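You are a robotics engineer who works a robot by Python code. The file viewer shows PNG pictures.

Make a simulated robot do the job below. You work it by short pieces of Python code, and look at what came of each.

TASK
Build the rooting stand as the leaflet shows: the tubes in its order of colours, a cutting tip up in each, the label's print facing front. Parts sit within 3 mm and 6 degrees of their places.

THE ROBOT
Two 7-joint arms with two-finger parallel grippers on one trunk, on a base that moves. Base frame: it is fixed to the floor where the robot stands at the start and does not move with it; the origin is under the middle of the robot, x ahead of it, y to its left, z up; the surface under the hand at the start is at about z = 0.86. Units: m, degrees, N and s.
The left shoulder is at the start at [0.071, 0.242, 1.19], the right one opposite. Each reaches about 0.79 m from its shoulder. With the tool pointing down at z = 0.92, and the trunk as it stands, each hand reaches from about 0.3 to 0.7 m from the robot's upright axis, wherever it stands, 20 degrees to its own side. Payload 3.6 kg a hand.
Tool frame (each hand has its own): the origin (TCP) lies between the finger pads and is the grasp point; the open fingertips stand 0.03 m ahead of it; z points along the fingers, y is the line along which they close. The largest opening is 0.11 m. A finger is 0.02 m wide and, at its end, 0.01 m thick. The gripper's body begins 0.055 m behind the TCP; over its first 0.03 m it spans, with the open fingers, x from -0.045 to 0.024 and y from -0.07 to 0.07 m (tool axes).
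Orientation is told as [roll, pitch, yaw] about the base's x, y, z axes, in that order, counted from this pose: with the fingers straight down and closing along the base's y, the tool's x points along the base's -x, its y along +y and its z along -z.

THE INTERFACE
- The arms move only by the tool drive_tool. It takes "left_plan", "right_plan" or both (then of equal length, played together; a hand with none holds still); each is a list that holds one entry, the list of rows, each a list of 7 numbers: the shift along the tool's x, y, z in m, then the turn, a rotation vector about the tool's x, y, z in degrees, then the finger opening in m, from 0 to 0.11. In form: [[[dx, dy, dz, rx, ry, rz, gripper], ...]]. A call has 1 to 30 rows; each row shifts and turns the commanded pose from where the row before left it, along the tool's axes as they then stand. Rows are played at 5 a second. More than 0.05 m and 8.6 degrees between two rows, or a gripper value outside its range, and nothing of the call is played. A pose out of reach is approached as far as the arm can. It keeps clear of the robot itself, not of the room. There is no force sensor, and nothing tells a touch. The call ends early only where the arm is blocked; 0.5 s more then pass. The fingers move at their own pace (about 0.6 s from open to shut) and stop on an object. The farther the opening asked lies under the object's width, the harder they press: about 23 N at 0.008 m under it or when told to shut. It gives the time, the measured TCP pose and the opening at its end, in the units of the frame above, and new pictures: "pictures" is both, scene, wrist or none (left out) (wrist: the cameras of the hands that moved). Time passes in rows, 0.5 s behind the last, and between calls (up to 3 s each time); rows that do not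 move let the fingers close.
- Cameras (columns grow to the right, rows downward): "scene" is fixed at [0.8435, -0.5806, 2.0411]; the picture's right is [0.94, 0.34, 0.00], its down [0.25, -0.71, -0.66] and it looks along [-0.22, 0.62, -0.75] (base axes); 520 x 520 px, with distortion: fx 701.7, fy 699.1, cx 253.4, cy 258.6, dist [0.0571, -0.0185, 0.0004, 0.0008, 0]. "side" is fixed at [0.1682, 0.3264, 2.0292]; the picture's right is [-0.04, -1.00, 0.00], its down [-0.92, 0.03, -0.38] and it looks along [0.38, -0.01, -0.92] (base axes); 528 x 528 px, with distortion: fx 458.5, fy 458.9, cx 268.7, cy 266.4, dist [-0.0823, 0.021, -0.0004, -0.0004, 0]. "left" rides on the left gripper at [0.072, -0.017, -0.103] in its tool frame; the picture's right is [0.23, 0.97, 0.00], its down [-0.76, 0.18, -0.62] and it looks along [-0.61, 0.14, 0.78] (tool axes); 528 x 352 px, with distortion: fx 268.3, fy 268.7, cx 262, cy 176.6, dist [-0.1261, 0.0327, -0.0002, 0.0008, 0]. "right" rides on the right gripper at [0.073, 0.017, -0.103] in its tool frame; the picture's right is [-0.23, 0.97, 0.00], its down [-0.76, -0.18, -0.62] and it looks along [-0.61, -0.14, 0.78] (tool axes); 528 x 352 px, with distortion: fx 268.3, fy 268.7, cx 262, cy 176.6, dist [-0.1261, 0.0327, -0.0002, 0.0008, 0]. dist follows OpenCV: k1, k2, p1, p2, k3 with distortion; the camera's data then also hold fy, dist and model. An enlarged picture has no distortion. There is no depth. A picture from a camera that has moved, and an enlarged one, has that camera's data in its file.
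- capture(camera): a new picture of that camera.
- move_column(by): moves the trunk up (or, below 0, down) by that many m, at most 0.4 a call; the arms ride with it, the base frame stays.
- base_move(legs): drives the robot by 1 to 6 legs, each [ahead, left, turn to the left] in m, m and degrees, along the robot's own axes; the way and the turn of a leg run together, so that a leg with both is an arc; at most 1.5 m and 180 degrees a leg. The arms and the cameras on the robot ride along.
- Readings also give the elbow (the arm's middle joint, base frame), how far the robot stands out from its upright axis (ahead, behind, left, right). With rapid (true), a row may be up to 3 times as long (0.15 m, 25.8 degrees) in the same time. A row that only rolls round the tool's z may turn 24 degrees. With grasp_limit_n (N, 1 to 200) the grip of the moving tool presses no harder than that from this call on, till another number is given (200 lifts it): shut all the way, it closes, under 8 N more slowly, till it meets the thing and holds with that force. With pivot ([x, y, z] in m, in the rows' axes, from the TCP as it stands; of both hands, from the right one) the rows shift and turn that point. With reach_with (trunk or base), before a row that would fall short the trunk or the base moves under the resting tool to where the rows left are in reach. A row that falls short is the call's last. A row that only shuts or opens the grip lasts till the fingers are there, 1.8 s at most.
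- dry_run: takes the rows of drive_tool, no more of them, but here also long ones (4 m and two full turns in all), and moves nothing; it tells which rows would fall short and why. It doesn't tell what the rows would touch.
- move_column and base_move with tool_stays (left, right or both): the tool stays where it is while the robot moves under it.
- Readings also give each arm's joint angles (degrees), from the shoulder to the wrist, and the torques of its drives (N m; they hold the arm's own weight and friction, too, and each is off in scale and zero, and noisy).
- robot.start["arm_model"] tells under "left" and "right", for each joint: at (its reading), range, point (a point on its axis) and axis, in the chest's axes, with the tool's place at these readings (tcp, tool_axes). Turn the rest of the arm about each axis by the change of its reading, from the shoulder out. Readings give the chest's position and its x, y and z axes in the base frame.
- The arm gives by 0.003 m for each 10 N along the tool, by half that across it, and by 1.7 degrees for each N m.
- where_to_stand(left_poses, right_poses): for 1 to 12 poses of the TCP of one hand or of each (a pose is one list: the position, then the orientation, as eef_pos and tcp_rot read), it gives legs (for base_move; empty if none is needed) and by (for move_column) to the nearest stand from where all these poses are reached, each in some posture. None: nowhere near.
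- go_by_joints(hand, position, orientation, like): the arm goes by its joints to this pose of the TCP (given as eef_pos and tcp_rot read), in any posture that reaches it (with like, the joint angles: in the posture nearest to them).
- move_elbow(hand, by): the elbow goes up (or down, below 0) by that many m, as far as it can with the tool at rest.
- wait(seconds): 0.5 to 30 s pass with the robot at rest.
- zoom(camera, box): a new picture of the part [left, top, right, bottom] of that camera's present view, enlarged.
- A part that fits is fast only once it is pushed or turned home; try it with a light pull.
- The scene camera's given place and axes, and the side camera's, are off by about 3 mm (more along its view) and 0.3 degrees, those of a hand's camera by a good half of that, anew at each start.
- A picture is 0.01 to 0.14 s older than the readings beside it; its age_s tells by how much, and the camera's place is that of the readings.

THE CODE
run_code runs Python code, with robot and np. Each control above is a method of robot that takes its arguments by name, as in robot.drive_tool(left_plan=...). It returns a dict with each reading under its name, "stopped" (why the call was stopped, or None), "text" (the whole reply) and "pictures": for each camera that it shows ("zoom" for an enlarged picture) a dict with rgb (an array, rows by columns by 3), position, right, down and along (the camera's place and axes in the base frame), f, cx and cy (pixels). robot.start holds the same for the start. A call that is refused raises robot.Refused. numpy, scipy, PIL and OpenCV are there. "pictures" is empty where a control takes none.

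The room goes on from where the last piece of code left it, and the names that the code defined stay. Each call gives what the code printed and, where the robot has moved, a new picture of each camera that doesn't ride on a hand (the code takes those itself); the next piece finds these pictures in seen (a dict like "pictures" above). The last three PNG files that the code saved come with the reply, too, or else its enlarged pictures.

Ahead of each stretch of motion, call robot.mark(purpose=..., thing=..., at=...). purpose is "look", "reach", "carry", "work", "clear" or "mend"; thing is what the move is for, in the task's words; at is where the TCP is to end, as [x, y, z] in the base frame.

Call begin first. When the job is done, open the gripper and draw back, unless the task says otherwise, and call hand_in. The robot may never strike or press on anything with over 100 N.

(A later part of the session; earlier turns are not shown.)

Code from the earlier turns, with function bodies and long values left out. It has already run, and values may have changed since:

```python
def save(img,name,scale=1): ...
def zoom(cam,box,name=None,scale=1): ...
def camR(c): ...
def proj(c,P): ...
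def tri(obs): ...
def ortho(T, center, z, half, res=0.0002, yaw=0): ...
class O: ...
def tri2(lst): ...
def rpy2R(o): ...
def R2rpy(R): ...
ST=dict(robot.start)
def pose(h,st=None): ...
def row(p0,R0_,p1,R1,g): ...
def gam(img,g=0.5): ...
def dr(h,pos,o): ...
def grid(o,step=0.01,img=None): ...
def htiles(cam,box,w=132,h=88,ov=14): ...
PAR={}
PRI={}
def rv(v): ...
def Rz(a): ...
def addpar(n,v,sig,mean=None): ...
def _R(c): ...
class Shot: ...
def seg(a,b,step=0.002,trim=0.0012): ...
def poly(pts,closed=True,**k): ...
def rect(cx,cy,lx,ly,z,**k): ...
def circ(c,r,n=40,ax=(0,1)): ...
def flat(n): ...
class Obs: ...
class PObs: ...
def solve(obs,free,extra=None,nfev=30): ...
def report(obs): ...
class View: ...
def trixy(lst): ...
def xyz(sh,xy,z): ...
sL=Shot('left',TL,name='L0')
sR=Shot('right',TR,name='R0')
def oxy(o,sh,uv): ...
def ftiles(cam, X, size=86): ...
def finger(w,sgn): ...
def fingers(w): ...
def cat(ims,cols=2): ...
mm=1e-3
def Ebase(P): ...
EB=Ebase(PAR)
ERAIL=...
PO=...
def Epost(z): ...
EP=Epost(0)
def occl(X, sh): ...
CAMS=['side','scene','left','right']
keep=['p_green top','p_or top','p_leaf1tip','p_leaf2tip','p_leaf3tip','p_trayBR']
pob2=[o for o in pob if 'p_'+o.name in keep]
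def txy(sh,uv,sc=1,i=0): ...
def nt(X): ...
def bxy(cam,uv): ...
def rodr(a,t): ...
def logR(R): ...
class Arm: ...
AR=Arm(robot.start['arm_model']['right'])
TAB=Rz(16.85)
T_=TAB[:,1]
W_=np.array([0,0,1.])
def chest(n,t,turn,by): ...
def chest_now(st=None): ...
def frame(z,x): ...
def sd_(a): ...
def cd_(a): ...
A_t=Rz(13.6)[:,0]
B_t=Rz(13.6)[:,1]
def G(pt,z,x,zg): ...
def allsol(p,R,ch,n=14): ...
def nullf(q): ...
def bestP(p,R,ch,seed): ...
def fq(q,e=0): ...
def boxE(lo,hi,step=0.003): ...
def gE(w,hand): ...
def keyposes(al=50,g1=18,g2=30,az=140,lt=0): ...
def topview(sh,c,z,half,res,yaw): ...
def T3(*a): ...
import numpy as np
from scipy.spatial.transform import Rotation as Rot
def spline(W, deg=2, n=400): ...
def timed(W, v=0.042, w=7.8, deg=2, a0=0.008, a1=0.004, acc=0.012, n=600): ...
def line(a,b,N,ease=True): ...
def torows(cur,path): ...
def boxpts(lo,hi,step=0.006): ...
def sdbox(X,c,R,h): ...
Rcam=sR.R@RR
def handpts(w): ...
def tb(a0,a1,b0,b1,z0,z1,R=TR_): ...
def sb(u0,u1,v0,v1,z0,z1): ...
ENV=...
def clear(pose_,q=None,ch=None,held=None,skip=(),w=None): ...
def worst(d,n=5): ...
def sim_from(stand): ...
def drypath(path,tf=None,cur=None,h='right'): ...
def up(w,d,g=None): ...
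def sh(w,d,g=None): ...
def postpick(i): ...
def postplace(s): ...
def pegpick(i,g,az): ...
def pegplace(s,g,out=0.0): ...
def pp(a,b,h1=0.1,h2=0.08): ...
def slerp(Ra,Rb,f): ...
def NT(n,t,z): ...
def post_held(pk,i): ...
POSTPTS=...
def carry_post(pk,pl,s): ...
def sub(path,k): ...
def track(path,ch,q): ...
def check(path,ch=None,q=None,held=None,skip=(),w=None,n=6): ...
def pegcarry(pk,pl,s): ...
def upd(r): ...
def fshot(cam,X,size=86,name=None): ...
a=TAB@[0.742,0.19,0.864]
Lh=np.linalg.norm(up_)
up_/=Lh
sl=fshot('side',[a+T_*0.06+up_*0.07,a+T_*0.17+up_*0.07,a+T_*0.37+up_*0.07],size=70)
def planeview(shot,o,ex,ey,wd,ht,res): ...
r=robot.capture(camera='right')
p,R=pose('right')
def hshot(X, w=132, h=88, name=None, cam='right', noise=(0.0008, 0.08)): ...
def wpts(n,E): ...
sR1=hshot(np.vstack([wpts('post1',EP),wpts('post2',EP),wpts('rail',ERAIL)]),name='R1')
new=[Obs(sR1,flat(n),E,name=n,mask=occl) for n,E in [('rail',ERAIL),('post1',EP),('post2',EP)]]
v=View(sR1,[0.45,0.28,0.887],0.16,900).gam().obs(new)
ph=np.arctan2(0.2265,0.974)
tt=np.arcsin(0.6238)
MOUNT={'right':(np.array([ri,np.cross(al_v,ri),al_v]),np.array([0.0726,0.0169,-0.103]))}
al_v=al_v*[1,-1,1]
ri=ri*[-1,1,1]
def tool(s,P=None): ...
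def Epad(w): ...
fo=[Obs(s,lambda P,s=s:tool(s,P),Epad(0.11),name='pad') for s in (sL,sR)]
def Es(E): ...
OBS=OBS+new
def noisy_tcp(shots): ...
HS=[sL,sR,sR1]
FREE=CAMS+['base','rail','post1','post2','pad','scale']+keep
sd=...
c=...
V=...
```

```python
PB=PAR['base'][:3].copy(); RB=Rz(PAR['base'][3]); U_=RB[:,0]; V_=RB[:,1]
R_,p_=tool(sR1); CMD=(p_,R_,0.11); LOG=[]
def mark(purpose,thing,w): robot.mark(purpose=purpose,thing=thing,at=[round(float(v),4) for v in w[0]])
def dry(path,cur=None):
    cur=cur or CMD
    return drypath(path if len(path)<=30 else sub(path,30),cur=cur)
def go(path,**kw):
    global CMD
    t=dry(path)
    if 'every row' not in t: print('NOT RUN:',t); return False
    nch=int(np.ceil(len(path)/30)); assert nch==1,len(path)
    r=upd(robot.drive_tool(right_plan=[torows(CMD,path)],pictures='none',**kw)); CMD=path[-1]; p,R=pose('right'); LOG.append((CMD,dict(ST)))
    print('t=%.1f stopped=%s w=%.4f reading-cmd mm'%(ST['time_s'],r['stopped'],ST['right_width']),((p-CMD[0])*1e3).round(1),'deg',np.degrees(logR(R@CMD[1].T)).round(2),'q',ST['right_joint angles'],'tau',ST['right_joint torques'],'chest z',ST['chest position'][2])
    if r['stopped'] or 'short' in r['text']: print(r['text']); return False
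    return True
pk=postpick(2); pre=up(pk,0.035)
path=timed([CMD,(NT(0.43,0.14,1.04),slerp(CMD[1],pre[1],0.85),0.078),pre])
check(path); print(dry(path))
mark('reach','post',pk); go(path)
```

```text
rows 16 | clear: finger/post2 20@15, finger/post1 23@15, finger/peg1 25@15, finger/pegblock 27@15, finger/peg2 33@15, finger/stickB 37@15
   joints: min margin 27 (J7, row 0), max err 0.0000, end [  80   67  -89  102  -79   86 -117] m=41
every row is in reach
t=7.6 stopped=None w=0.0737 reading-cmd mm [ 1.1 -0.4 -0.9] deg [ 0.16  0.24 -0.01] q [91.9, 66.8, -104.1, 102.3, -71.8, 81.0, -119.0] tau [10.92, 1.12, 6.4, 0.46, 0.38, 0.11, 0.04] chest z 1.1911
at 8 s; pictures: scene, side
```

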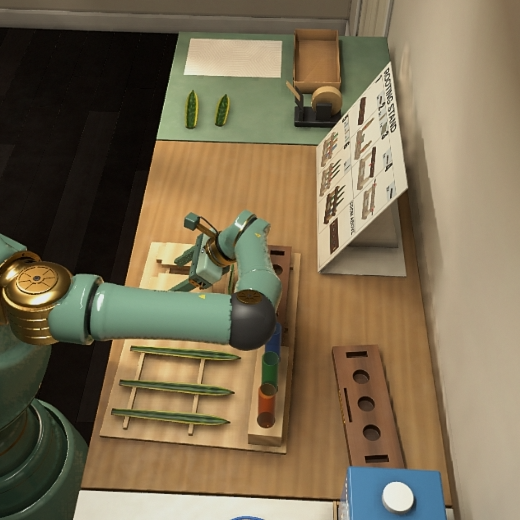

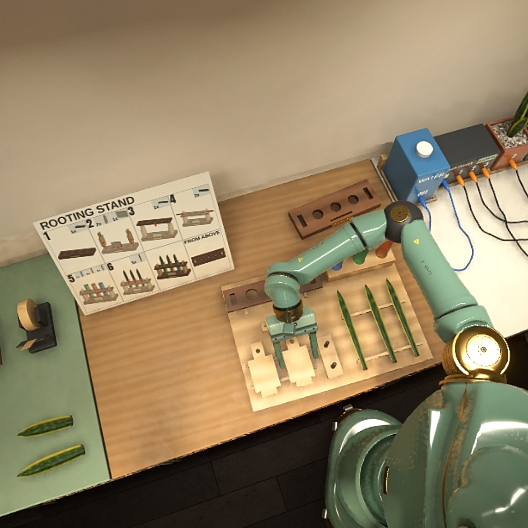

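```python
def fpts(w=None):
    w=w or ST['right_width']; return np.array([[x,s*w/2,z] for x in (-.01,.01) for s in (1,-1) for z in (-0.02,0.005,0.03)])@CMD[1].T+CMD[0]
def init_shot(s,guess=None):
    # start the shot's offset at the commanded pose
    g=guess or CMD; PAR[s.key]=np.zeros(6); R,p=tool(s); E=g[1]@R.T
    PAR[s.key]=np.r_[g[0]-s.piv-E@(p-s.piv),logR(E)]
def dev(s,g=None):
    g=g or CMD; R,p=tool(s); return 'true-cmd mm %s deg %s'%(((p-g[0])*1e3).round(2),np.degrees(logR(R@g[1].T)).round(2))
sR2=hshot(np.vstack([wpts('post1',EP),wpts('post2',EP),fpts()]),w=176,h=117,name='R2',noise=(0.001,0.1)); init_shot(sR2); print(len(sR2.T))
new=[Obs(sR2,flat(n),Es(EP),name=n,mask=occl) for n in ('post1','post2')]
for rng_ in (0.003,0.0015,0.0007):
    for o in new: o.search(rng_)
    solve(new,['n_R2'])
report(new); print(dev(sR2))
fo2=[Obs(sR2,lambda P:tool(sR2,P),Epad(0.074),name='pad')]
save(View(sR2,PAR['post2'][:3]+0.05*A_t+0.01*B_t,0.12,1100,up=A_t).gam().obs(new+fo2).img,'a.png')
```

```text
6
R2        post1      n= 88 med|e|=0.14 in=0.93
R2        post2      n=124 med|e|=0.12 in=0.93
true-cmd mm [ 2.32  1.13 -0.98] deg [-0.07  0.25  0.05]
at 8 s; pictures: a.png
```

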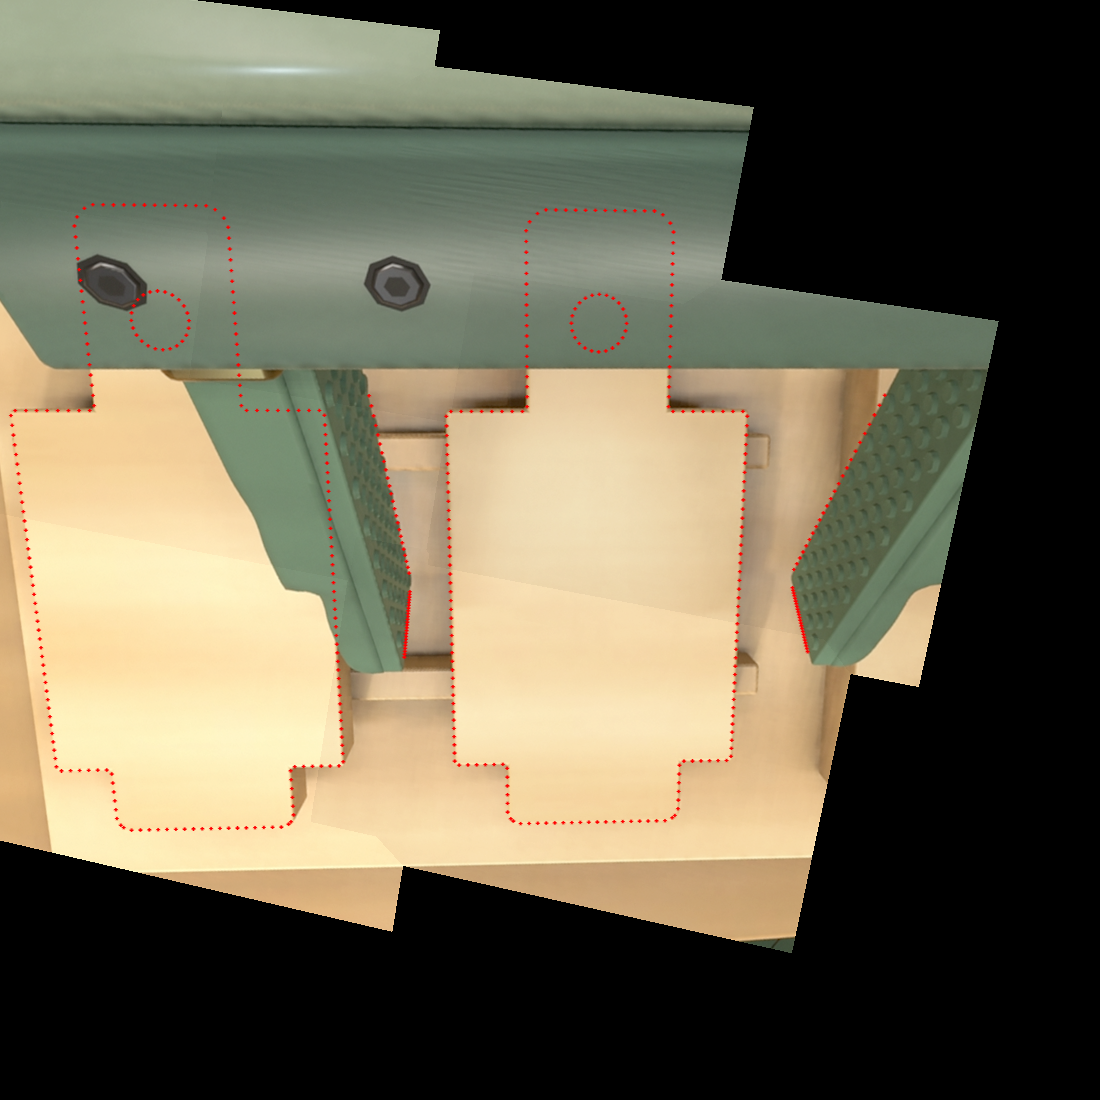

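```python
OBS+=new; fo+=fo2; HS.append(sR2)
for o in fo2: o.search(0.0008)
sd=solve(OBS+pob2+fo,FREE+[s.key for s in HS],noisy_tcp(HS))
for c in CAMS+[s.key for s in HS]: print(c,PAR[c][:3]*1e3,np.degrees(PAR[c][3:]))
for n in ['base','rail','post1','post2','pad','scale']: print(n,PAR[n],sd[n])
print(dev(sR2))
def believe(s):
    global CMD
    R,p=tool(s); CMD=(p,R,CMD[2])
PB=PAR['base'][:3].copy(); RB=Rz(PAR['base'][3]); U_=RB[:,0]; V_=RB[:,1]
believe(sR2); pk=postpick(2)
path=line(CMD,pk,4)+[pk,(pk[0],pk[1],0.05),(pk[0],pk[1],0.05)]
check(path,skip=('post2',))
mark('reach','post',pk); go(path)
```

```text
side [ 3.6359 -5.1449 -2.2922] [ 0.1171  0.0184 -0.0485]
scene [ 0.6926 -2.929  -1.5065] [ 0.1212 -0.275  -0.1179]
left [ 0.8672 -0.0092  2.6421] [-0.0776  0.0753  0.0532]
right [-0.568  -0.7286  1.1758] [ 0.0662  0.1523 -0.0433]
n_L0 [ 0.7924 -0.3146  0.3393] [-0.0854 -0.0162 -0.0018]
n_R0 [-1.035  -0.0097  0.0431] [-0.03    0.034   0.0159]
n_R1 [-1.1902  1.3296 -0.9174] [ 0.0701  0.0252 -0.021 ]
n_R2 [ 0.0494  0.1158 -0.6486] [0.0267 0.0116 0.0431]
base [ 0.8267  0.1057  0.8833 22.9495] [0.0009 0.0006 0.0008 0.0606]
rail [ 0.5822  0.2968  0.889  13.5475] [0.0006 0.0005 0.0008 0.0555]
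post1 [ 0.3221  0.3186  0.8884 13.5375] [0.0005 0.0004 0.0008 0.063 ]
post2 [ 0.3428  0.2318  0.8886 13.5343] [0.0005 0.0004 0.0007 0.0622]
pad [0.0097 0.0297 0.0007] [0.0004 0.0004 0.0001]
scale [-0.0024] [0.0013]
true-cmd mm [ 1.69  0.49 -0.73] deg [0.03 0.25 0.01]
rows 7 | clear: finger/tray 6@3, finger/post1 7@3, finger/pegblock 10@3, finger/stickB 11@5, finger/table 12@3, small/label 14@3
   joints: min margin 43 (J4, row 0), max err 0.0000, end [  80   65  -95  100  -76   81 -120] m=44
t=9.4 stopped=None w=0.0630 reading-cmd mm [-1.6 -0.7  0.4] deg [ 0.19 -0.16  0.16] q [87.8, 64.9, -104.6, 100.2, -71.8, 77.2, -120.2] tau [11.01, 1.39, 6.48, 0.58, 0.47, 0.11, -0.01] chest z 1.1911
at 9 s; pictures: scene, side
```

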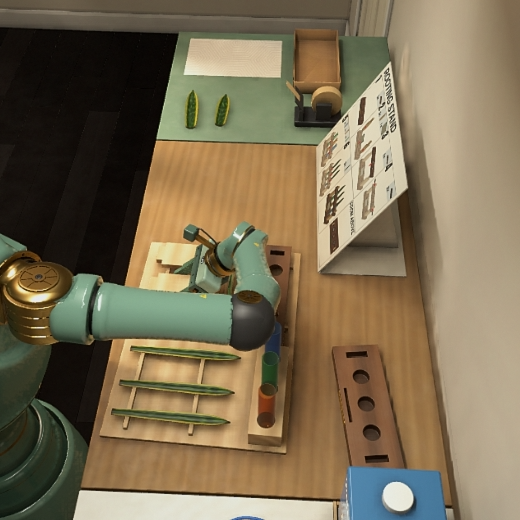

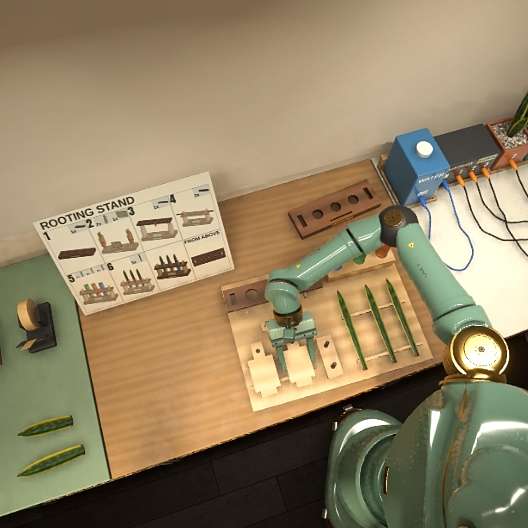

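```python
sR3=hshot(np.vstack([wpts('post1',EP),wpts('post2',EP)]),w=176,h=117,name='R3',noise=(0.001,0.1)); init_shot(sR3)
# held part: pose in the tool frame = nominal grasp, then a small offset
HELD={}
def hold(name,Ro,po,sig=(0.002,2.0)):
    HELD[name]=(Ro,po); addpar(name,np.zeros(6),[sig[0]]*3+[np.radians(sig[1])]*3)
def inhand(name,P=None):
    P=P or PAR; Ro,po=HELD[name]; d=P[name]; E=rv(d[3:]); c=np.array([0,0,0.02]); return E@Ro,c+E@(po-c)+d[:3]
def heldfr(name,s):
    def f(P):
        R,p=tool(s,P); Ro,po=inhand(name,P); return R@Ro,p+R@po
    return f
hold('hp2',*post_held(pk,2))
o1=Obs(sR3,flat('post1'),Es(EP),name='post1',mask=occl); o2=Obs(sR3,heldfr('hp2',sR3),Es(Epost(0.006)),name='held',mask=occl)
for rng_ in (0.002,0.001,0.0006):
    o1.search(rng_); o2.search(rng_); sd=solve([o1,o2],['n_R3','hp2'])
report([o1,o2]); print(dev(sR3)); print(PAR['hp2'][:3]*1e3,np.degrees(PAR['hp2'][3:]),sd['hp2'][:3]*1e3,np.degrees(sd['hp2'][3:]))
R,p=heldfr('hp2',sR3)(PAR); print(p-(PAR['post2'][:3]-0.006*W_),Rot.from_matrix(R).as_euler('xyz',degrees=True))
save(View(sR3,PAR['post2'][:3]+0.04*A_t+0.01*B_t,0.1,1000,up=A_t).gam().obs([o1,o2]).img,'a.png')
```

```text
R3        post1      n=112 med|e|=0.06 in=0.95
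R3        held       n= 80 med|e|=0.03 in=1.00
true-cmd mm [-1.02 -0.21 -0.19] deg [-0.03 -0.1   0.03]
[-0.066   0.2525  0.1451] [ 0.8497 -1.291   0.1999] [0.2401 0.1296 0.2567] [0.3601 0.4166 0.2002]
[-0.0009 -0.0004 -0.0015] [-0.8005 -1.3819 14.029 ]
at 9 s; pictures: a.png
```

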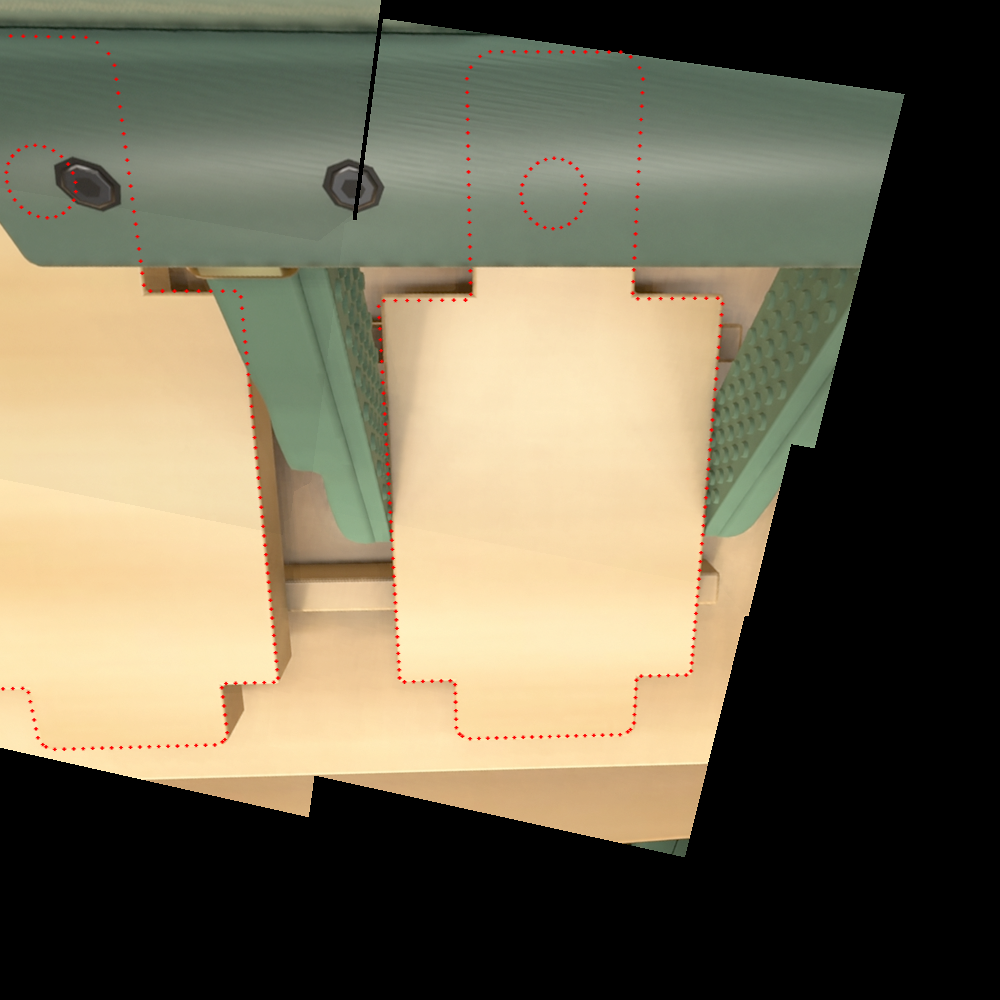

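```python
PAR['hp2'][:]=0; PRI['hp2']=(np.zeros(6),np.array([0.002]*3+[np.radians(0.3)]*3))
solve([o1,o2],['n_R3','hp2']); print(PAR['hp2'][:3]*1e3,np.degrees(PAR['hp2'][3:]))
def toolfor(name,Rw,pw):
    Ro,po=inhand(name); R=Rw@Ro.T; return pw-R@po,R
# upright post: its x up, its top face (z) toward the left
RPOST=np.array([W_,np.cross(V_,W_),V_]).T
pl=toolfor('hp2',RPOST,PB-0.108*V_)+(0.05,); print(pl[0],postplace(-1)[0],np.degrees(logR(pl[1]@postplace(-1)[1].T)))
hv=up(pl,0.023)
Wp=[CMD,up(CMD,0.06),(NT(0.56,0.11,1.06),slerp(CMD[1],pl[1],0.5),0.05),(NT(0.78,0.0,1.04),pl[1],0.05),up(hv,0.06),up(hv,0.025),hv]
path=timed(Wp,a1=0.003); Ro,po=inhand('hp2')
check(path,held=POSTPTS@Ro.T+po,skip=('post2','post2t'),w=0.063,n=12); print(dry(path))
```

```text
[-0.5835  0.0109  0.2508] [ 0.1603 -0.3402 -0.0079]
[0.8618 0.023  0.9428] [0.862  0.0226 0.9429] [0.3341 0.0836 0.1075]
rows 27 | clear: held/plate 10@26, held/stickA 11@0, held/stickB 11@0, finger/tray 15@0, finger/post1 16@0, finger/stickB 17@0, held/tray 18@0, finger/pegblock 19@0, small/label 21@0, finger/table 21@0, held/table 24@0, finger/stickA 25@0
   joints: min margin 0 (J5, row 21), max err 0.0011, end [ 112   84 -125   65 -158  123  -95] m=6
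right hand would fall short: row 23 (row 23: joint 3, 5 at its end (1 is at the shoulder); short by 0.009 m and 0.0 degrees; another posture of the arm reaches the last pose; with reach_with the robot looks for a place from which the rows are in reach)
at 9 s; pictures: scene, side
```

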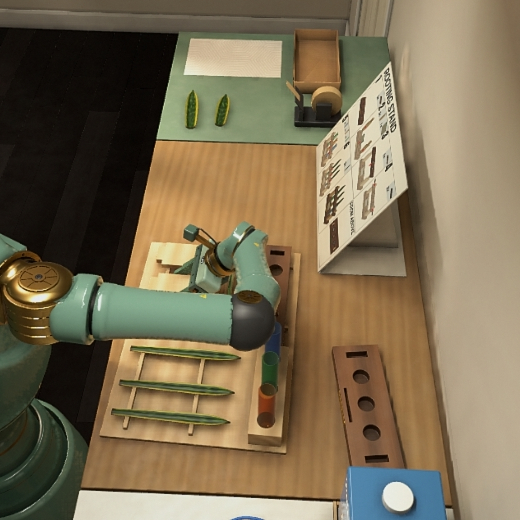

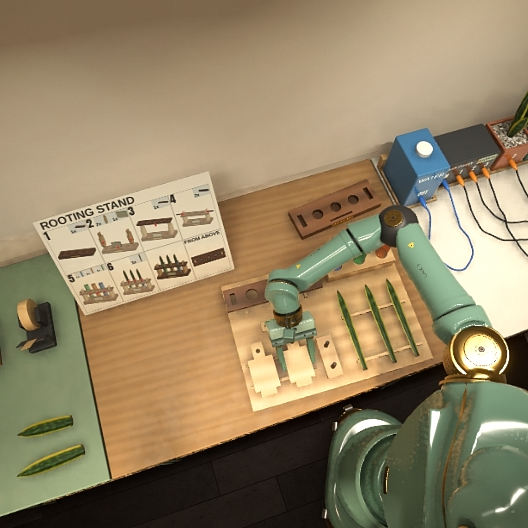

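```python
for zv,f2,h in [(1.01,0.95,0.035),(1.0,0.9,0.03)]:
    Wp=[CMD,up(CMD,0.06),(NT(0.56,0.11,1.05),slerp(CMD[1],pl[1],0.5),0.05),(NT(0.78,-0.01,zv),slerp(CMD[1],pl[1],f2),0.05),up(hv,h),up(hv,0.012),hv]
    path=timed(Wp,a1=0.003)
    check(path,held=POSTPTS@Ro.T+po,skip=('post2','post2t','stickA','stickB','tray','table'),w=0.063,n=12); print(dry(path+[pl]))
```

```text
rows 26 | clear: held/plate 10@25, finger/post1 16@0, finger/pegblock 19@0, small/label 21@0, held/holder 26@0, held/post1 27@0, held/pegblock 28@0, held/label 29@2, finger/peg1 29@1, finger/post1t 36@0, finger/peg2 38@0, finger/blue 39@14
   joints: min margin 0 (J5, row 22), max err 0.0000, end [ 112   84 -124   65 -158  123  -95] m=6
every row is in reach
rows 25 | clear: held/plate 10@24, finger/post1 16@0, finger/pegblock 19@0, small/label 21@0, held/holder 27@0, held/post1 27@0, held/pegblock 28@0, held/label 29@2, finger/peg1 29@1, finger/post1t 36@0, finger/peg2 38@0, finger/blue 40@14
   joints: min margin 1 (J5, row 21), max err 0.0000, end [ 112   84 -124   65 -158  123  -95] m=6
every row is in reach
at 9 s; pictures: scene, side
```

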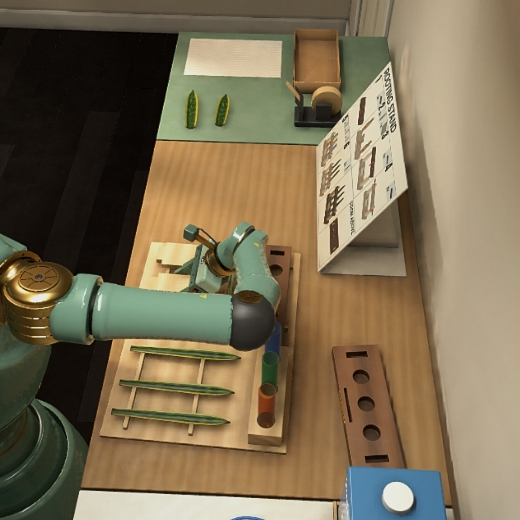

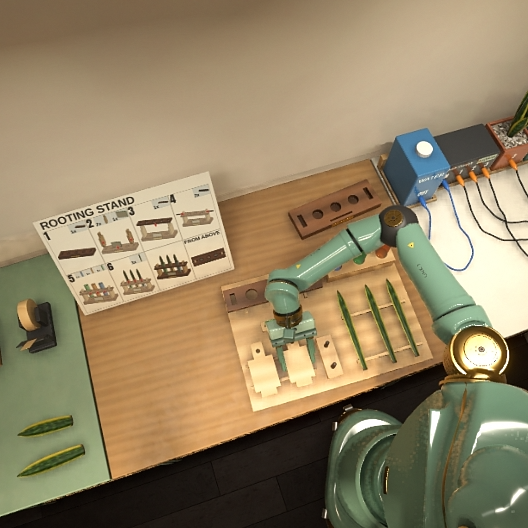

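```python
mark('carry','post',pl); go(path)
def look(X,size=70,name=''):
    return fshot('side',X,size,'S'+name),fshot('scene',X,size,'C'+name)
X=PB-0.108*V_
sS4,sC4=look([X+0.02*W_,X+0.09*W_,PB+0.02*V_],name='4')
sR4=hshot(np.vstack([wpts('base',EB),POSTPTS@Ro.T@CMD[1].T+CMD[1]@po+CMD[0]]),w=176,h=117,name='R4',noise=(0.001,0.1)); init_shot(sR4)
save(sR4.full['rgb'],'a.png',2)
save(cat([View(s,X+0.05*W_,0.1,800).gam().img for s in (sS4,sC4)]),'b.png')
```

```text
t=15.0 stopped=None w=0.0630 reading-cmd mm [-2.4  0.1  2.6] deg [-0.09 -0.14 -0.12] q [123.2, 83.5, -136.5, 66.1, -156.3, 122.5, -93.9] tau [6.28, -8.02, 5.19, -1.72, -0.65, -0.32, 0.06] chest z 1.1883
at 15 s; pictures: scene, side, a.png, b.png
```

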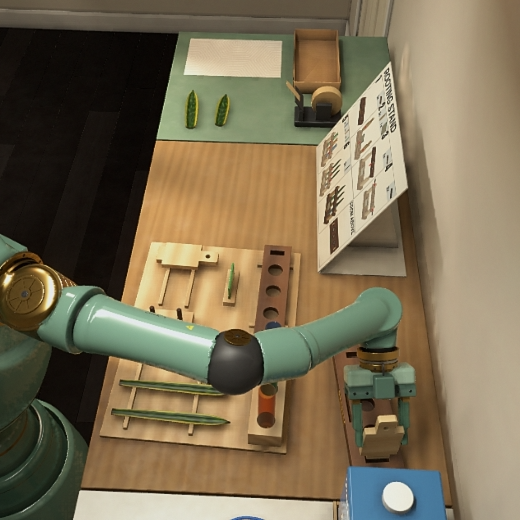

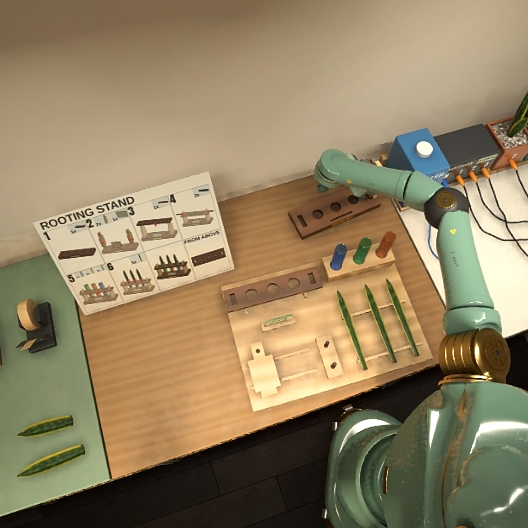

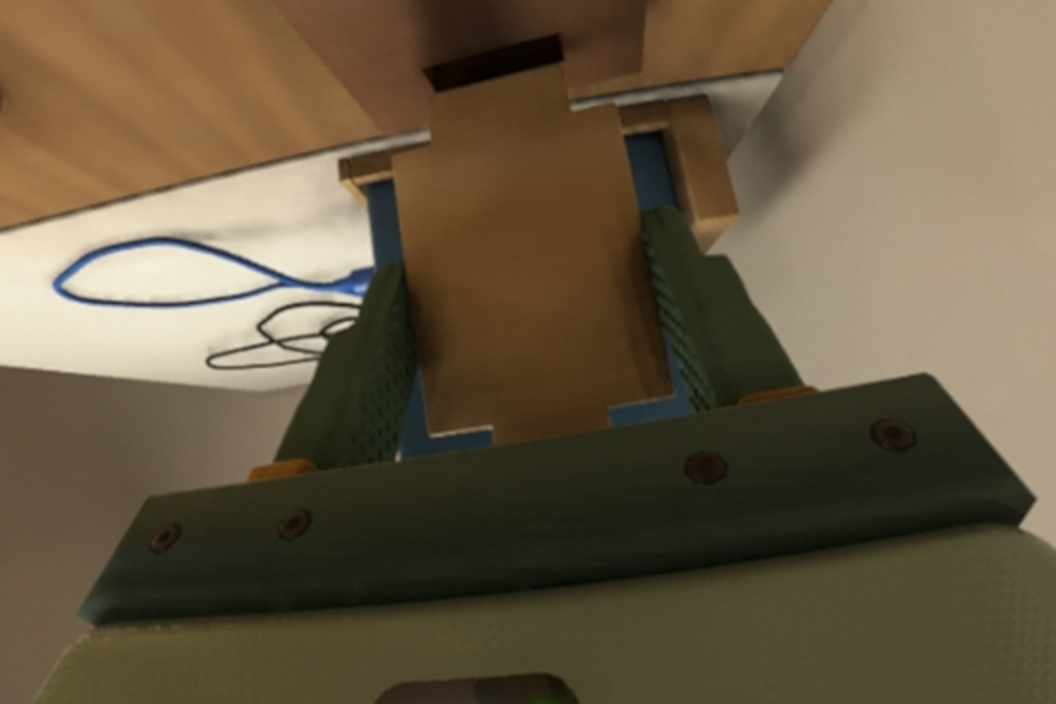

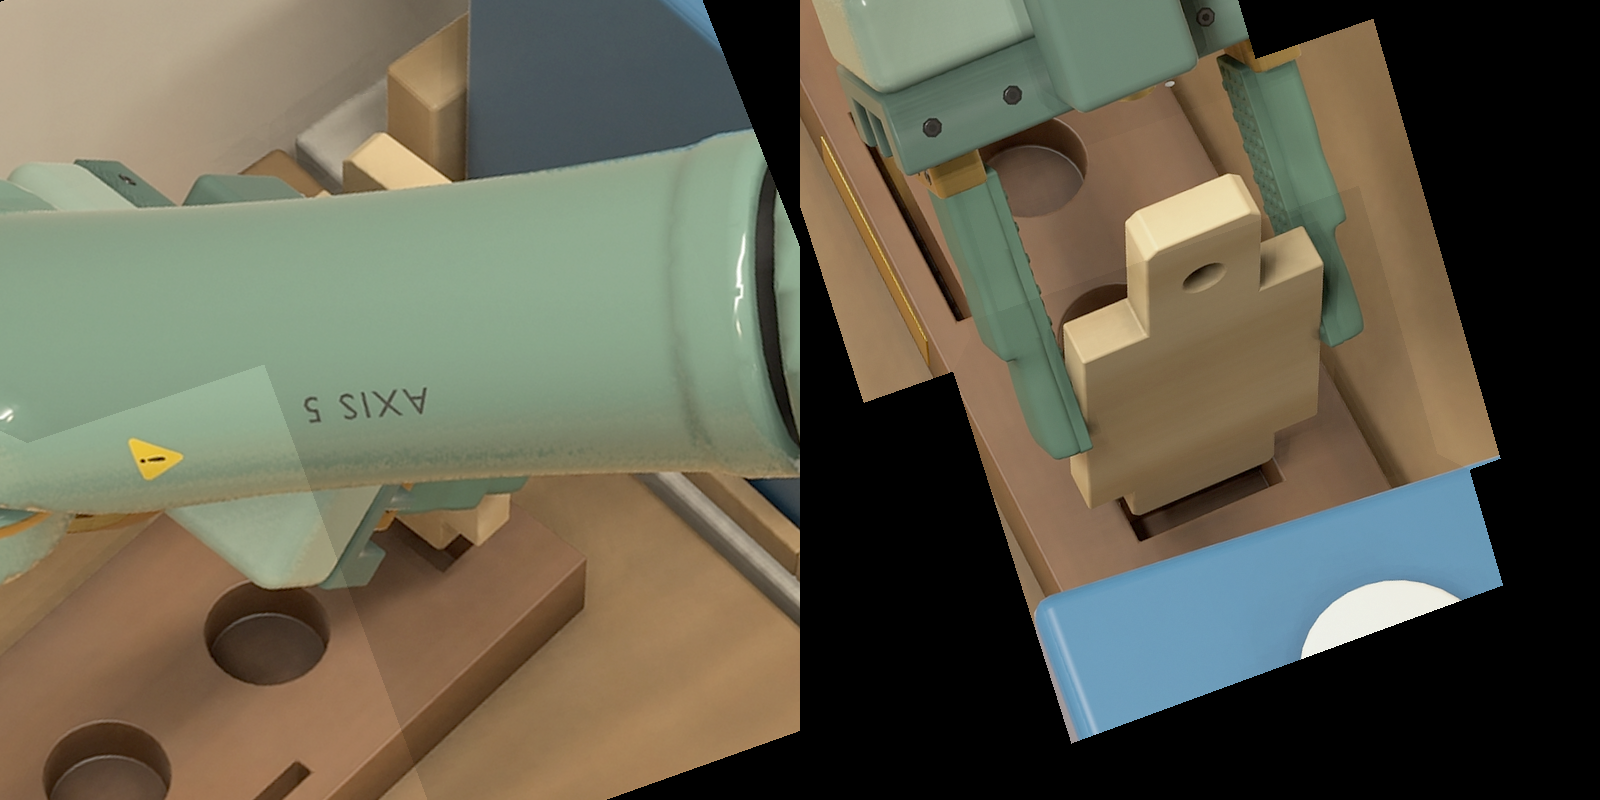

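```python
def prism(PO,z0,z1,step=0.002):
    E=[poly([[x*mm,y*mm,z] for x,y in PO],trim=0.001,step=step) for z in (z0,z1)]
    E+=[seg([x*mm,y*mm,z0],[x*mm,y*mm,z1],0.0015,0.001) for x,y in PO]
    return np.vstack(E)
EP3=np.vstack([prism(PO,-0.006,0.006)]+[circ([0.098,0,z],0.00575,24) for z in (-0.006,0.006)])
POSTBOX=[([0,-.032,-.006],[.08,.032,.006]),([-.013,-.02,-.006],[0.001,.02,.006]),([-.015,-.018,-.006],[0.001,.018,.006]),([.079,-.015,-.006],[.117,.015,.006]),([.079,-.012,-.006],[.12,.012,.006])]
def hits(a,X,R,p,lo,hi,grow):
    a=(a-p)@R; b=(X-p)@R; d=b-a; d[abs(d)<1e-9]=1e-9; t0=(np.array(lo)-grow-a)/d; t1=(np.array(hi)+grow-a)/d
    tn=np.minimum(t0,t1).max(1); tf=np.maximum(t0,t1).min(1); return (tn<tf)&(tf>0)&(tn<1-1e-5)
def armocc(X,sh):
    st=sh.st or robot.start; R,a=sh.Rp(); ok=np.ones(len(X),bool)
    if sh.cam in('left','right'): return ok
    pc,Rc=chest_now(st); P_=pc+AR.fk(np.radians(st['right_joint angles']))[2]@Rc.T
    C=np.vstack([np.linspace(P_[1],P_[3],14),np.linspace(P_[3],P_[5],14)]); d=X-a; d/=np.linalg.norm(d,axis=1,keepdims=True)
    for c in C: ok&=np.linalg.norm(np.cross(c-a,d),axis=1)>0.05
    return ok
def handocc(X,sh,Rt,pt,w,g=0.001):
    a=sh.Rp()[1]; ok=np.ones(len(X),bool)
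    B=[([-.024,-.052,-.10],[.024,.052,-.055]),([-.045,-.017,-.102],[-.024,.017,-.06]),([-.038,-.038,-.14],[.038,.038,-.10]),([-.05,-.05,-.24],[.05,.05,-.14])]
    for lo,hi in [([-.01,0.0012,.008],[.01,.01,.03]),([-.01,0.0012,-.036],[.01,.015,.008]),([-.012,0.0012,-.056],[.012,.018,-.036])]:
        B.append(([lo[0],lo[1]+w/2,lo[2]],[hi[0],hi[1]+w/2,hi[2]])); B.append(([lo[0],-hi[1]-w/2,lo[2]],[hi[0],-lo[1]-w/2,hi[2]]))
    if sh.cam!='right': B.append(([.03,-.005,-.14],[.105,.04,-.092]))
    for lo,hi in B: ok&=~hits(a,X,Rt,pt,lo,hi,g)
    return ok
def mk(hs=None,own=None,others=(),env=('water',)):
    # mask: hidden by the hand (pose from the hand shot hs), by the part itself, by other parts
    def f(X,sh):
        a=sh.Rp()[1]; ok=armocc(X,sh); st=sh.st
        Rt,pt=tool(hs) if hs is not None else pose('right',st)[::-1]
        ok&=handocc(X,sh,Rt,pt,st['right_width'],0.001 if hs is not None else 0.003)
        if own:
            R,p=own[0](PAR)
            for lo,hi in own[1]: ok&=~hits(a,X,R,p,lo,hi,-0.0004)
        for fr,Bx in others:
            R,p=fr(PAR)
            for lo,hi in Bx: ok&=~hits(a,X,R,p,lo,hi,0.0008)
        for e in env:
            c,R,h=ENV[e]; ok&=~hits(a,X,R,c,-h,h,0.001)
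        return ok
    return f
def vis(v,obs,r=1.1):
    for o in obs:
        if o.shot is v.shot and isinstance(o,Obs) and len(o.X):
            R,p=o.fr(PAR); X=o.E(PAR)[o.idx,:3] if callable(o.E) else o.X; v.dots(v.uv(X@R.T+p),(255,0,0),r)
    return v
def basefr(P): return Rz(P['base'][3]),P['base'][:3]
def inbase(fr,ref=(0,0,0)):
    Rb,pb=basefr(PAR); R,p=fr(PAR); return Rb.T@R,Rb.T@(p+R@np.array(ref)-pb)
def postobs(name,hs,shots,others=()):
    fr=heldfr(name,hs); O_=[]
    for s in shots:
        O_.append(Obs(s,fr,Es(EP3),name='held',mask=mk(hs,(fr,POSTBOX),others)))
        O_.append(Obs(s,basefr,Es(EB),name='base',mask=mk(hs,None,[(fr,POSTBOX)]+list(others))))
    return O_
def postrep(fr,s):
    R,p=inbase(fr,(-0.015,0,0)); Rn=RB.T@RPOST
    print('tenon end (u,v,w) mm',((p-[0,s*0.108,0])*1e3).round(2),'tilt about u,v,w',np.degrees(logR(R@Rn.T)).round(2))
PRI['hp2']=(np.zeros(6),np.array([0.002]*3+[np.radians(1.0)]*3))
ob4=postobs('hp2',sR4,[sR4,sC4,sS4])
for rng_ in (0.003,0.002,0.001,0.0006):
    for o in ob4: o.search(rng_,thr=1.5)
    sd=solve(ob4,['n_R4','hp2'])
report(ob4); print(dev(sR4)); print(PAR['hp2'][:3]*1e3,np.degrees(PAR['hp2'][3:])); postrep(heldfr('hp2',sR4),-1)
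save(cat([vis(View(sR4,X+0.03*W_,0.06,750).gam(0.55),ob4).img,vis(View(sC4,X+0.06*W_,0.07,750).gam(),ob4).img,vis(View(sS4,X-0.02*U_+0.01*W_,0.04,750).gam(),ob4).img,vis(View(sC4,X+0.01*W_,0.035,750).gam(),ob4).img]),'a.png')
```

```text
R4        held       n=111 med|e|=0.17 in=0.94
R4        base       n= 68 med|e|=0.10 in=0.93
C4        held       n=326 med|e|=0.14 in=0.94
C4        base       n=164 med|e|=0.17 in=0.82
S4        held       n= 14 med|e|=0.09 in=1.00
S4        base       n=308 med|e|=0.16 in=0.98
true-cmd mm [-1.29  0.11  1.83] deg [-0.06 -0.19 -0.18]
[-0.4078 -0.0604 -0.2822] [ 0.0024  0.3925 -0.0902]
tenon end (u,v,w) mm [-1.01  1.7  10.09] tilt about u,v,w [ 0.6  -0.21 -0.01]
at 15 s; pictures: a.png
```

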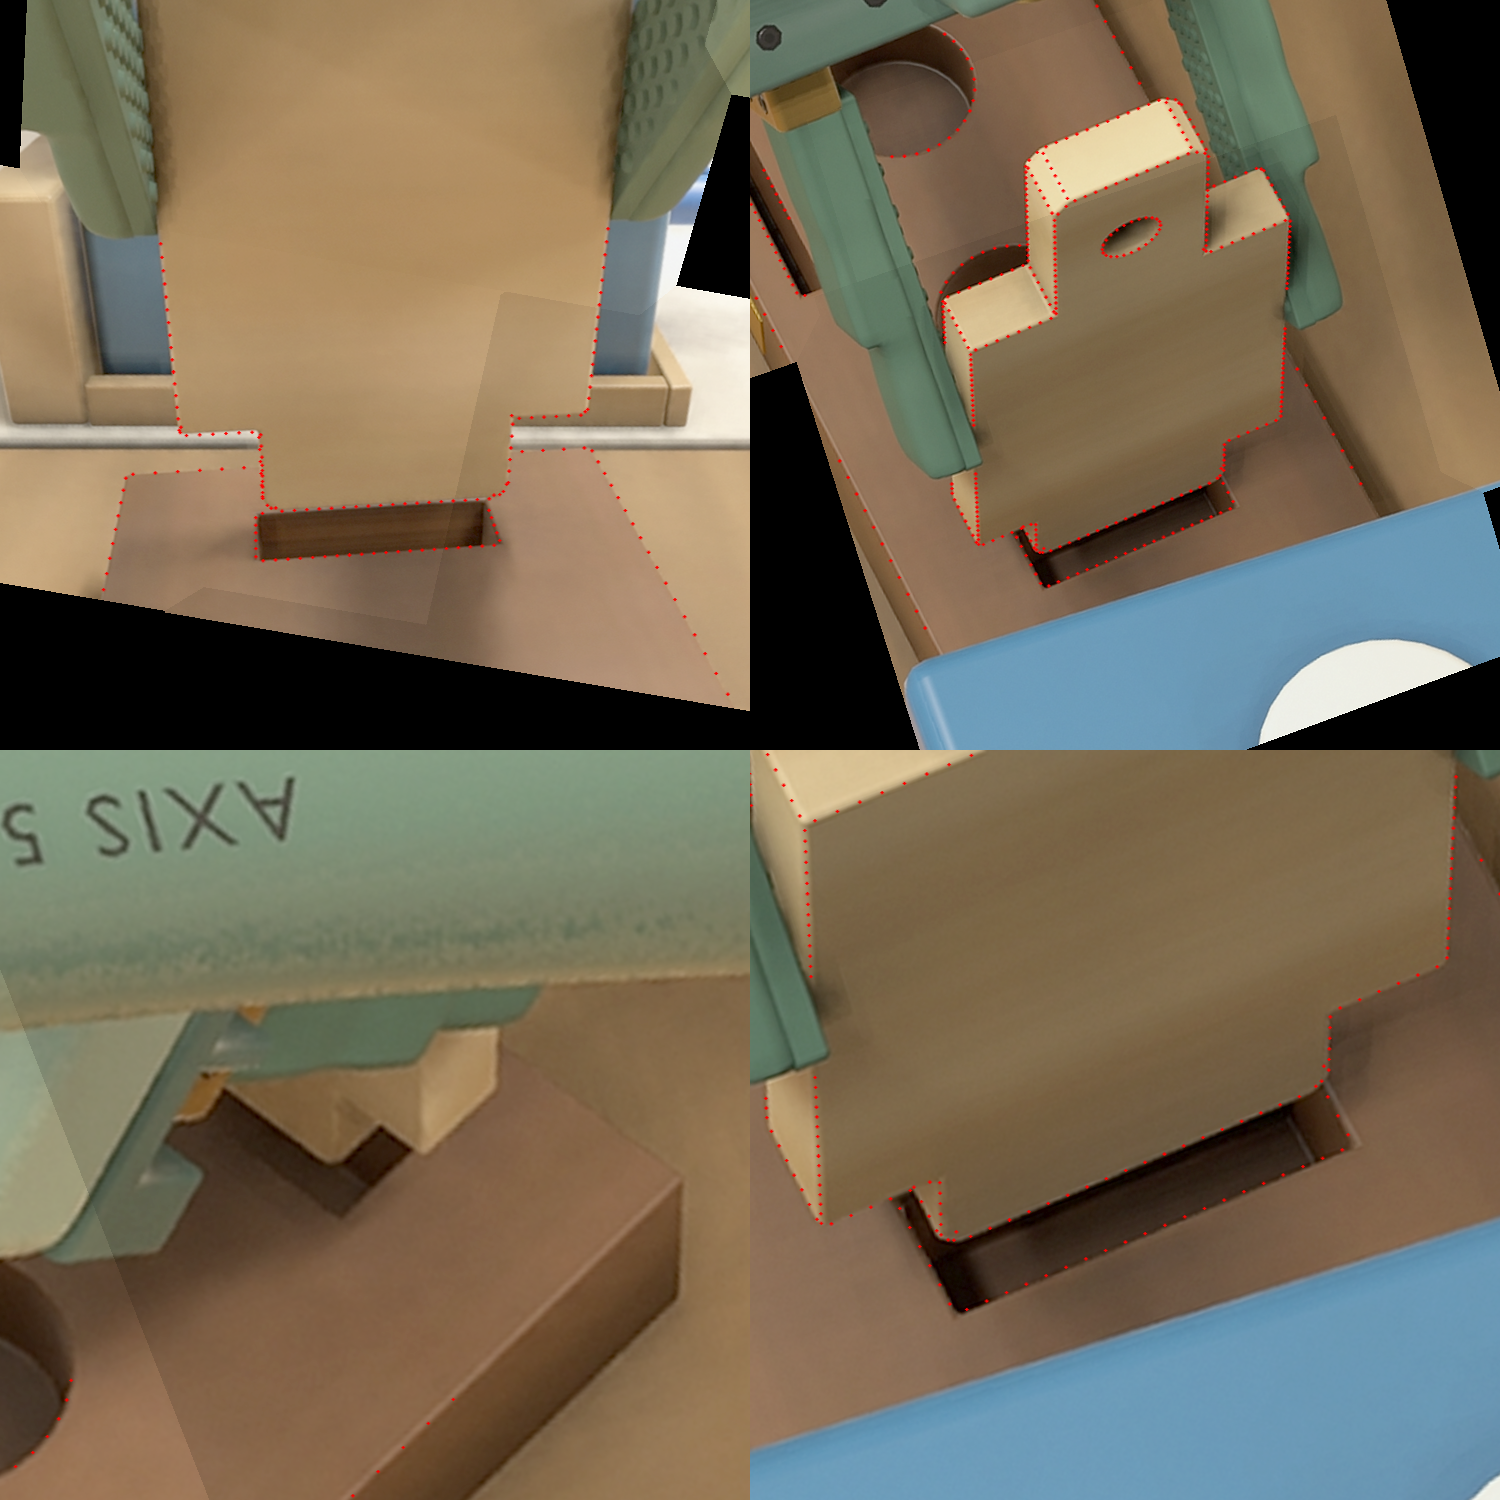

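```python
OBS+=ob4+[o1]; HS+=[sR3,sR4]; FREE+=['hp2']
sd=solve(OBS+pob2+fo,FREE+[s.key for s in HS],noisy_tcp(HS),nfev=12)
for o in ob4: o.search(0.0006,thr=1.5)
sd=solve(OBS+pob2+fo,FREE+[s.key for s in HS],noisy_tcp(HS),nfev=8)
report(ob4)
for c in CAMS+[s.key for s in HS]+['hp2']: print(c,PAR[c][:3]*1e3,np.degrees(PAR[c][3:]))
for n in ['base','rail','post1','post2','pad','scale']: print(n,PAR[n],sd[n])
def setbase():
    global PB,RB,U_,V_,RPOST
    PB=PAR['base'][:3].copy(); RB=Rz(PAR['base'][3]); U_=RB[:,0]; V_=RB[:,1]; RPOST=np.array([W_,np.cross(V_,W_),V_]).T
setbase(); print(dev(sR4)); postrep(heldfr('hp2',sR4),-1)
X=PB-0.108*V_
save(View(sS4,X-0.02*U_+0.01*W_,0.025,900).gam().model(heldfr('hp2',sR4),EP3).model(basefr,EB,(0,0,255)).img,'a.png')
```

```text
R4        held       n=113 med|e|=0.17 in=0.94
R4        base       n= 68 med|e|=0.08 in=0.91
C4        held       n=323 med|e|=0.13 in=0.95
C4        base       n=165 med|e|=0.12 in=0.83
S4        held       n= 13 med|e|=0.07 in=1.00
S4        base       n=308 med|e|=0.15 in=0.98
side [ 4.5901 -4.0632 -1.9853] [ 0.0624  0.0496 -0.0825]
scene [ 0.2657 -2.958  -1.165 ] [ 0.1175 -0.2866 -0.1295]
left [0.8815 0.0343 2.5794] [-0.0741  0.0826  0.0514]
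right [-0.4942 -0.5821  1.1154] [ 0.0288  0.1792 -0.0631]
n_L0 [ 0.8    -0.4924  0.4222] [-0.0863 -0.0174 -0.0054]
n_R0 [-1.023  -0.0154  0.172 ] [-0.024   0.0213  0.0238]
n_R1 [-1.0794  1.3119 -0.7952] [ 0.0898  0.0163 -0.0091]
n_R2 [-0.0084 -0.0501 -0.3494] [0.0385 0.0094 0.0584]
n_R3 [-0.4728  0.2574 -0.7084] [0.029  0.0275 0.001 ]
n_R4 [-0.4568  0.6531  0.5193] [0.0239 0.0457 0.0438]
hp2 [-0.3552 -0.0578 -0.4104] [ 0.0173  0.4411 -0.0081]
base [ 0.8266  0.1055  0.8836 22.9299] [0.0005 0.0004 0.0006 0.0487]
rail [ 0.5822  0.2966  0.8894 13.5334] [0.0004 0.0003 0.0005 0.0493]
post1 [ 0.3222  0.3184  0.8888 13.5294] [0.0004 0.0004 0.0005 0.0539]
post2 [ 0.3428  0.2317  0.8891 13.5183] [0.0004 0.0003 0.0005 0.0551]
pad [0.0097 0.0296 0.0007] [0.0004 0.0003 0.0001]
scale [-0.0027] [0.0009]
true-cmd mm [-1.58 -0.16  2.13] deg [-0.07 -0.22 -0.16]
tenon end (u,v,w) mm [-1.04  1.84 10.08] tilt about u,v,w [ 0.63 -0.27 -0.03]
at 15 s; pictures: a.png
```

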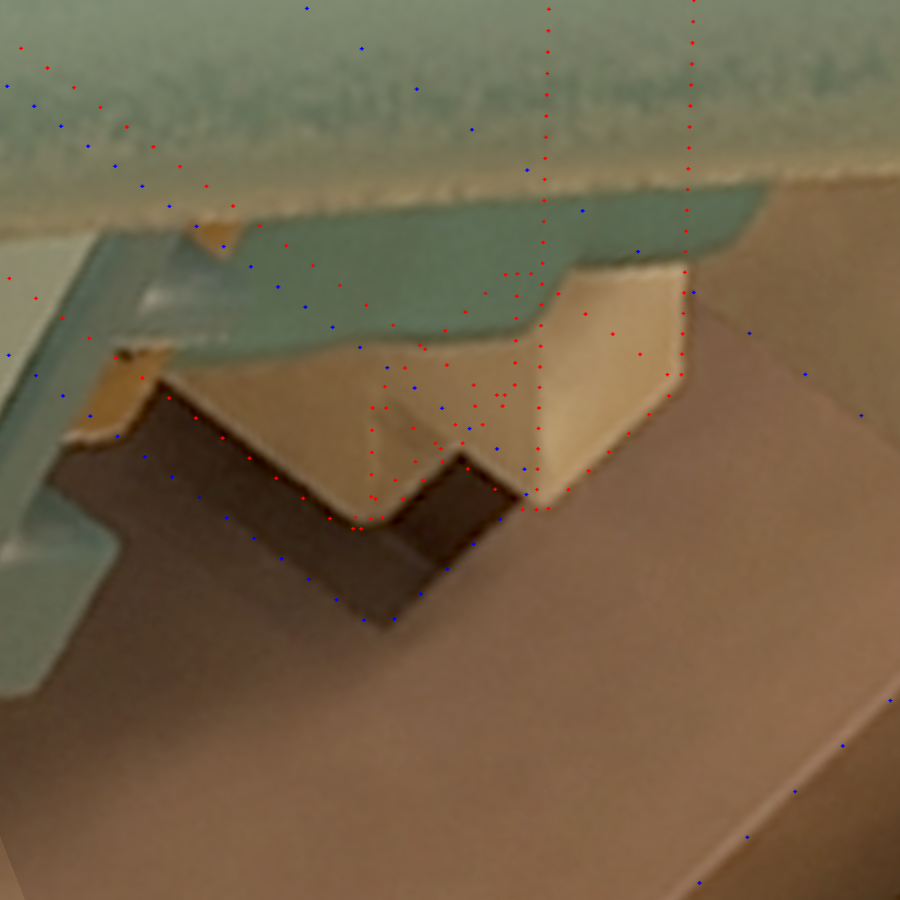

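```python
believe(sR4)
pl=toolfor('hp2',RPOST,PB-0.108*V_)+(0.05,)
go(line(CMD,up(pl,0.017),3))
def postmeas(name,tag,s,others=()):
    X=PB+s*0.108*V_; Ro,po=inhand(name)
    a,b=look([X+0.02*W_,X+0.09*W_],name=tag)
    h=hshot(np.vstack([wpts('base',EB),(POSTPTS@Ro.T+po)@CMD[1].T+CMD[0]]),w=176,h=117,name='R'+tag,noise=(0.001,0.1)); init_shot(h)
    ob=postobs(name,h,[h,b,a],others)
    for rng_ in (0.003,0.002,0.001,0.0006):
        for o in ob: o.search(rng_,thr=1.5)
        solve(ob,[h.key,name] if rng_<0.0025 else [h.key])
    report(ob); print(dev(h)); print('in hand',PAR[name][:3]*1e3,np.degrees(PAR[name][3:])); postrep(heldfr(name,h),s)
    save(cat([vis(View(h,X+0.025*W_,0.05,700).gam(0.55),ob).img,vis(View(b,X+0.055*W_,0.07,700).gam(),ob).img,View(a,X-0.01*U_+0.02*W_,0.05,700).gam().model(heldfr(name,h),EP3,r=0.8).img,vis(View(b,X+0.005*W_,0.035,700).gam(),ob).img]),'a.png')
    return h,ob
sR5,ob5=postmeas('hp2','5',-1)
```

```text
t=16.0 stopped=None w=0.0630 reading-cmd mm [ 1.  -0.1  0.2] deg [ 0.2  -0.12  0.41] q [119.6, 82.8, -134.9, 65.0, -154.5, 120.2, -92.6] tau [6.46, -6.26, 5.21, -1.77, -0.69, -0.3, 0.02] chest z 1.187
R5        held       n=111 med|e|=0.08 in=0.95
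R5        base       n= 66 med|e|=0.07 in=0.97
C5        held       n=323 med|e|=0.14 in=0.96
C5        base       n= 83 med|e|=0.09 in=0.96
S5        held       n= 16 med|e|=0.08 in=1.00
S5        base       n=120 med|e|=0.17 in=1.00
true-cmd mm [ 0.88  0.05 -0.21] deg [ 0.19 -0.13  0.39]
in hand [-0.3775 -0.0028 -0.9241] [-0.0666  0.3036 -0.053 ]
tenon end (u,v,w) mm [1.29 0.07 2.14] tilt about u,v,w [-0.01 -0.23  0.48]
at 16 s; pictures: scene, side, a.png
```

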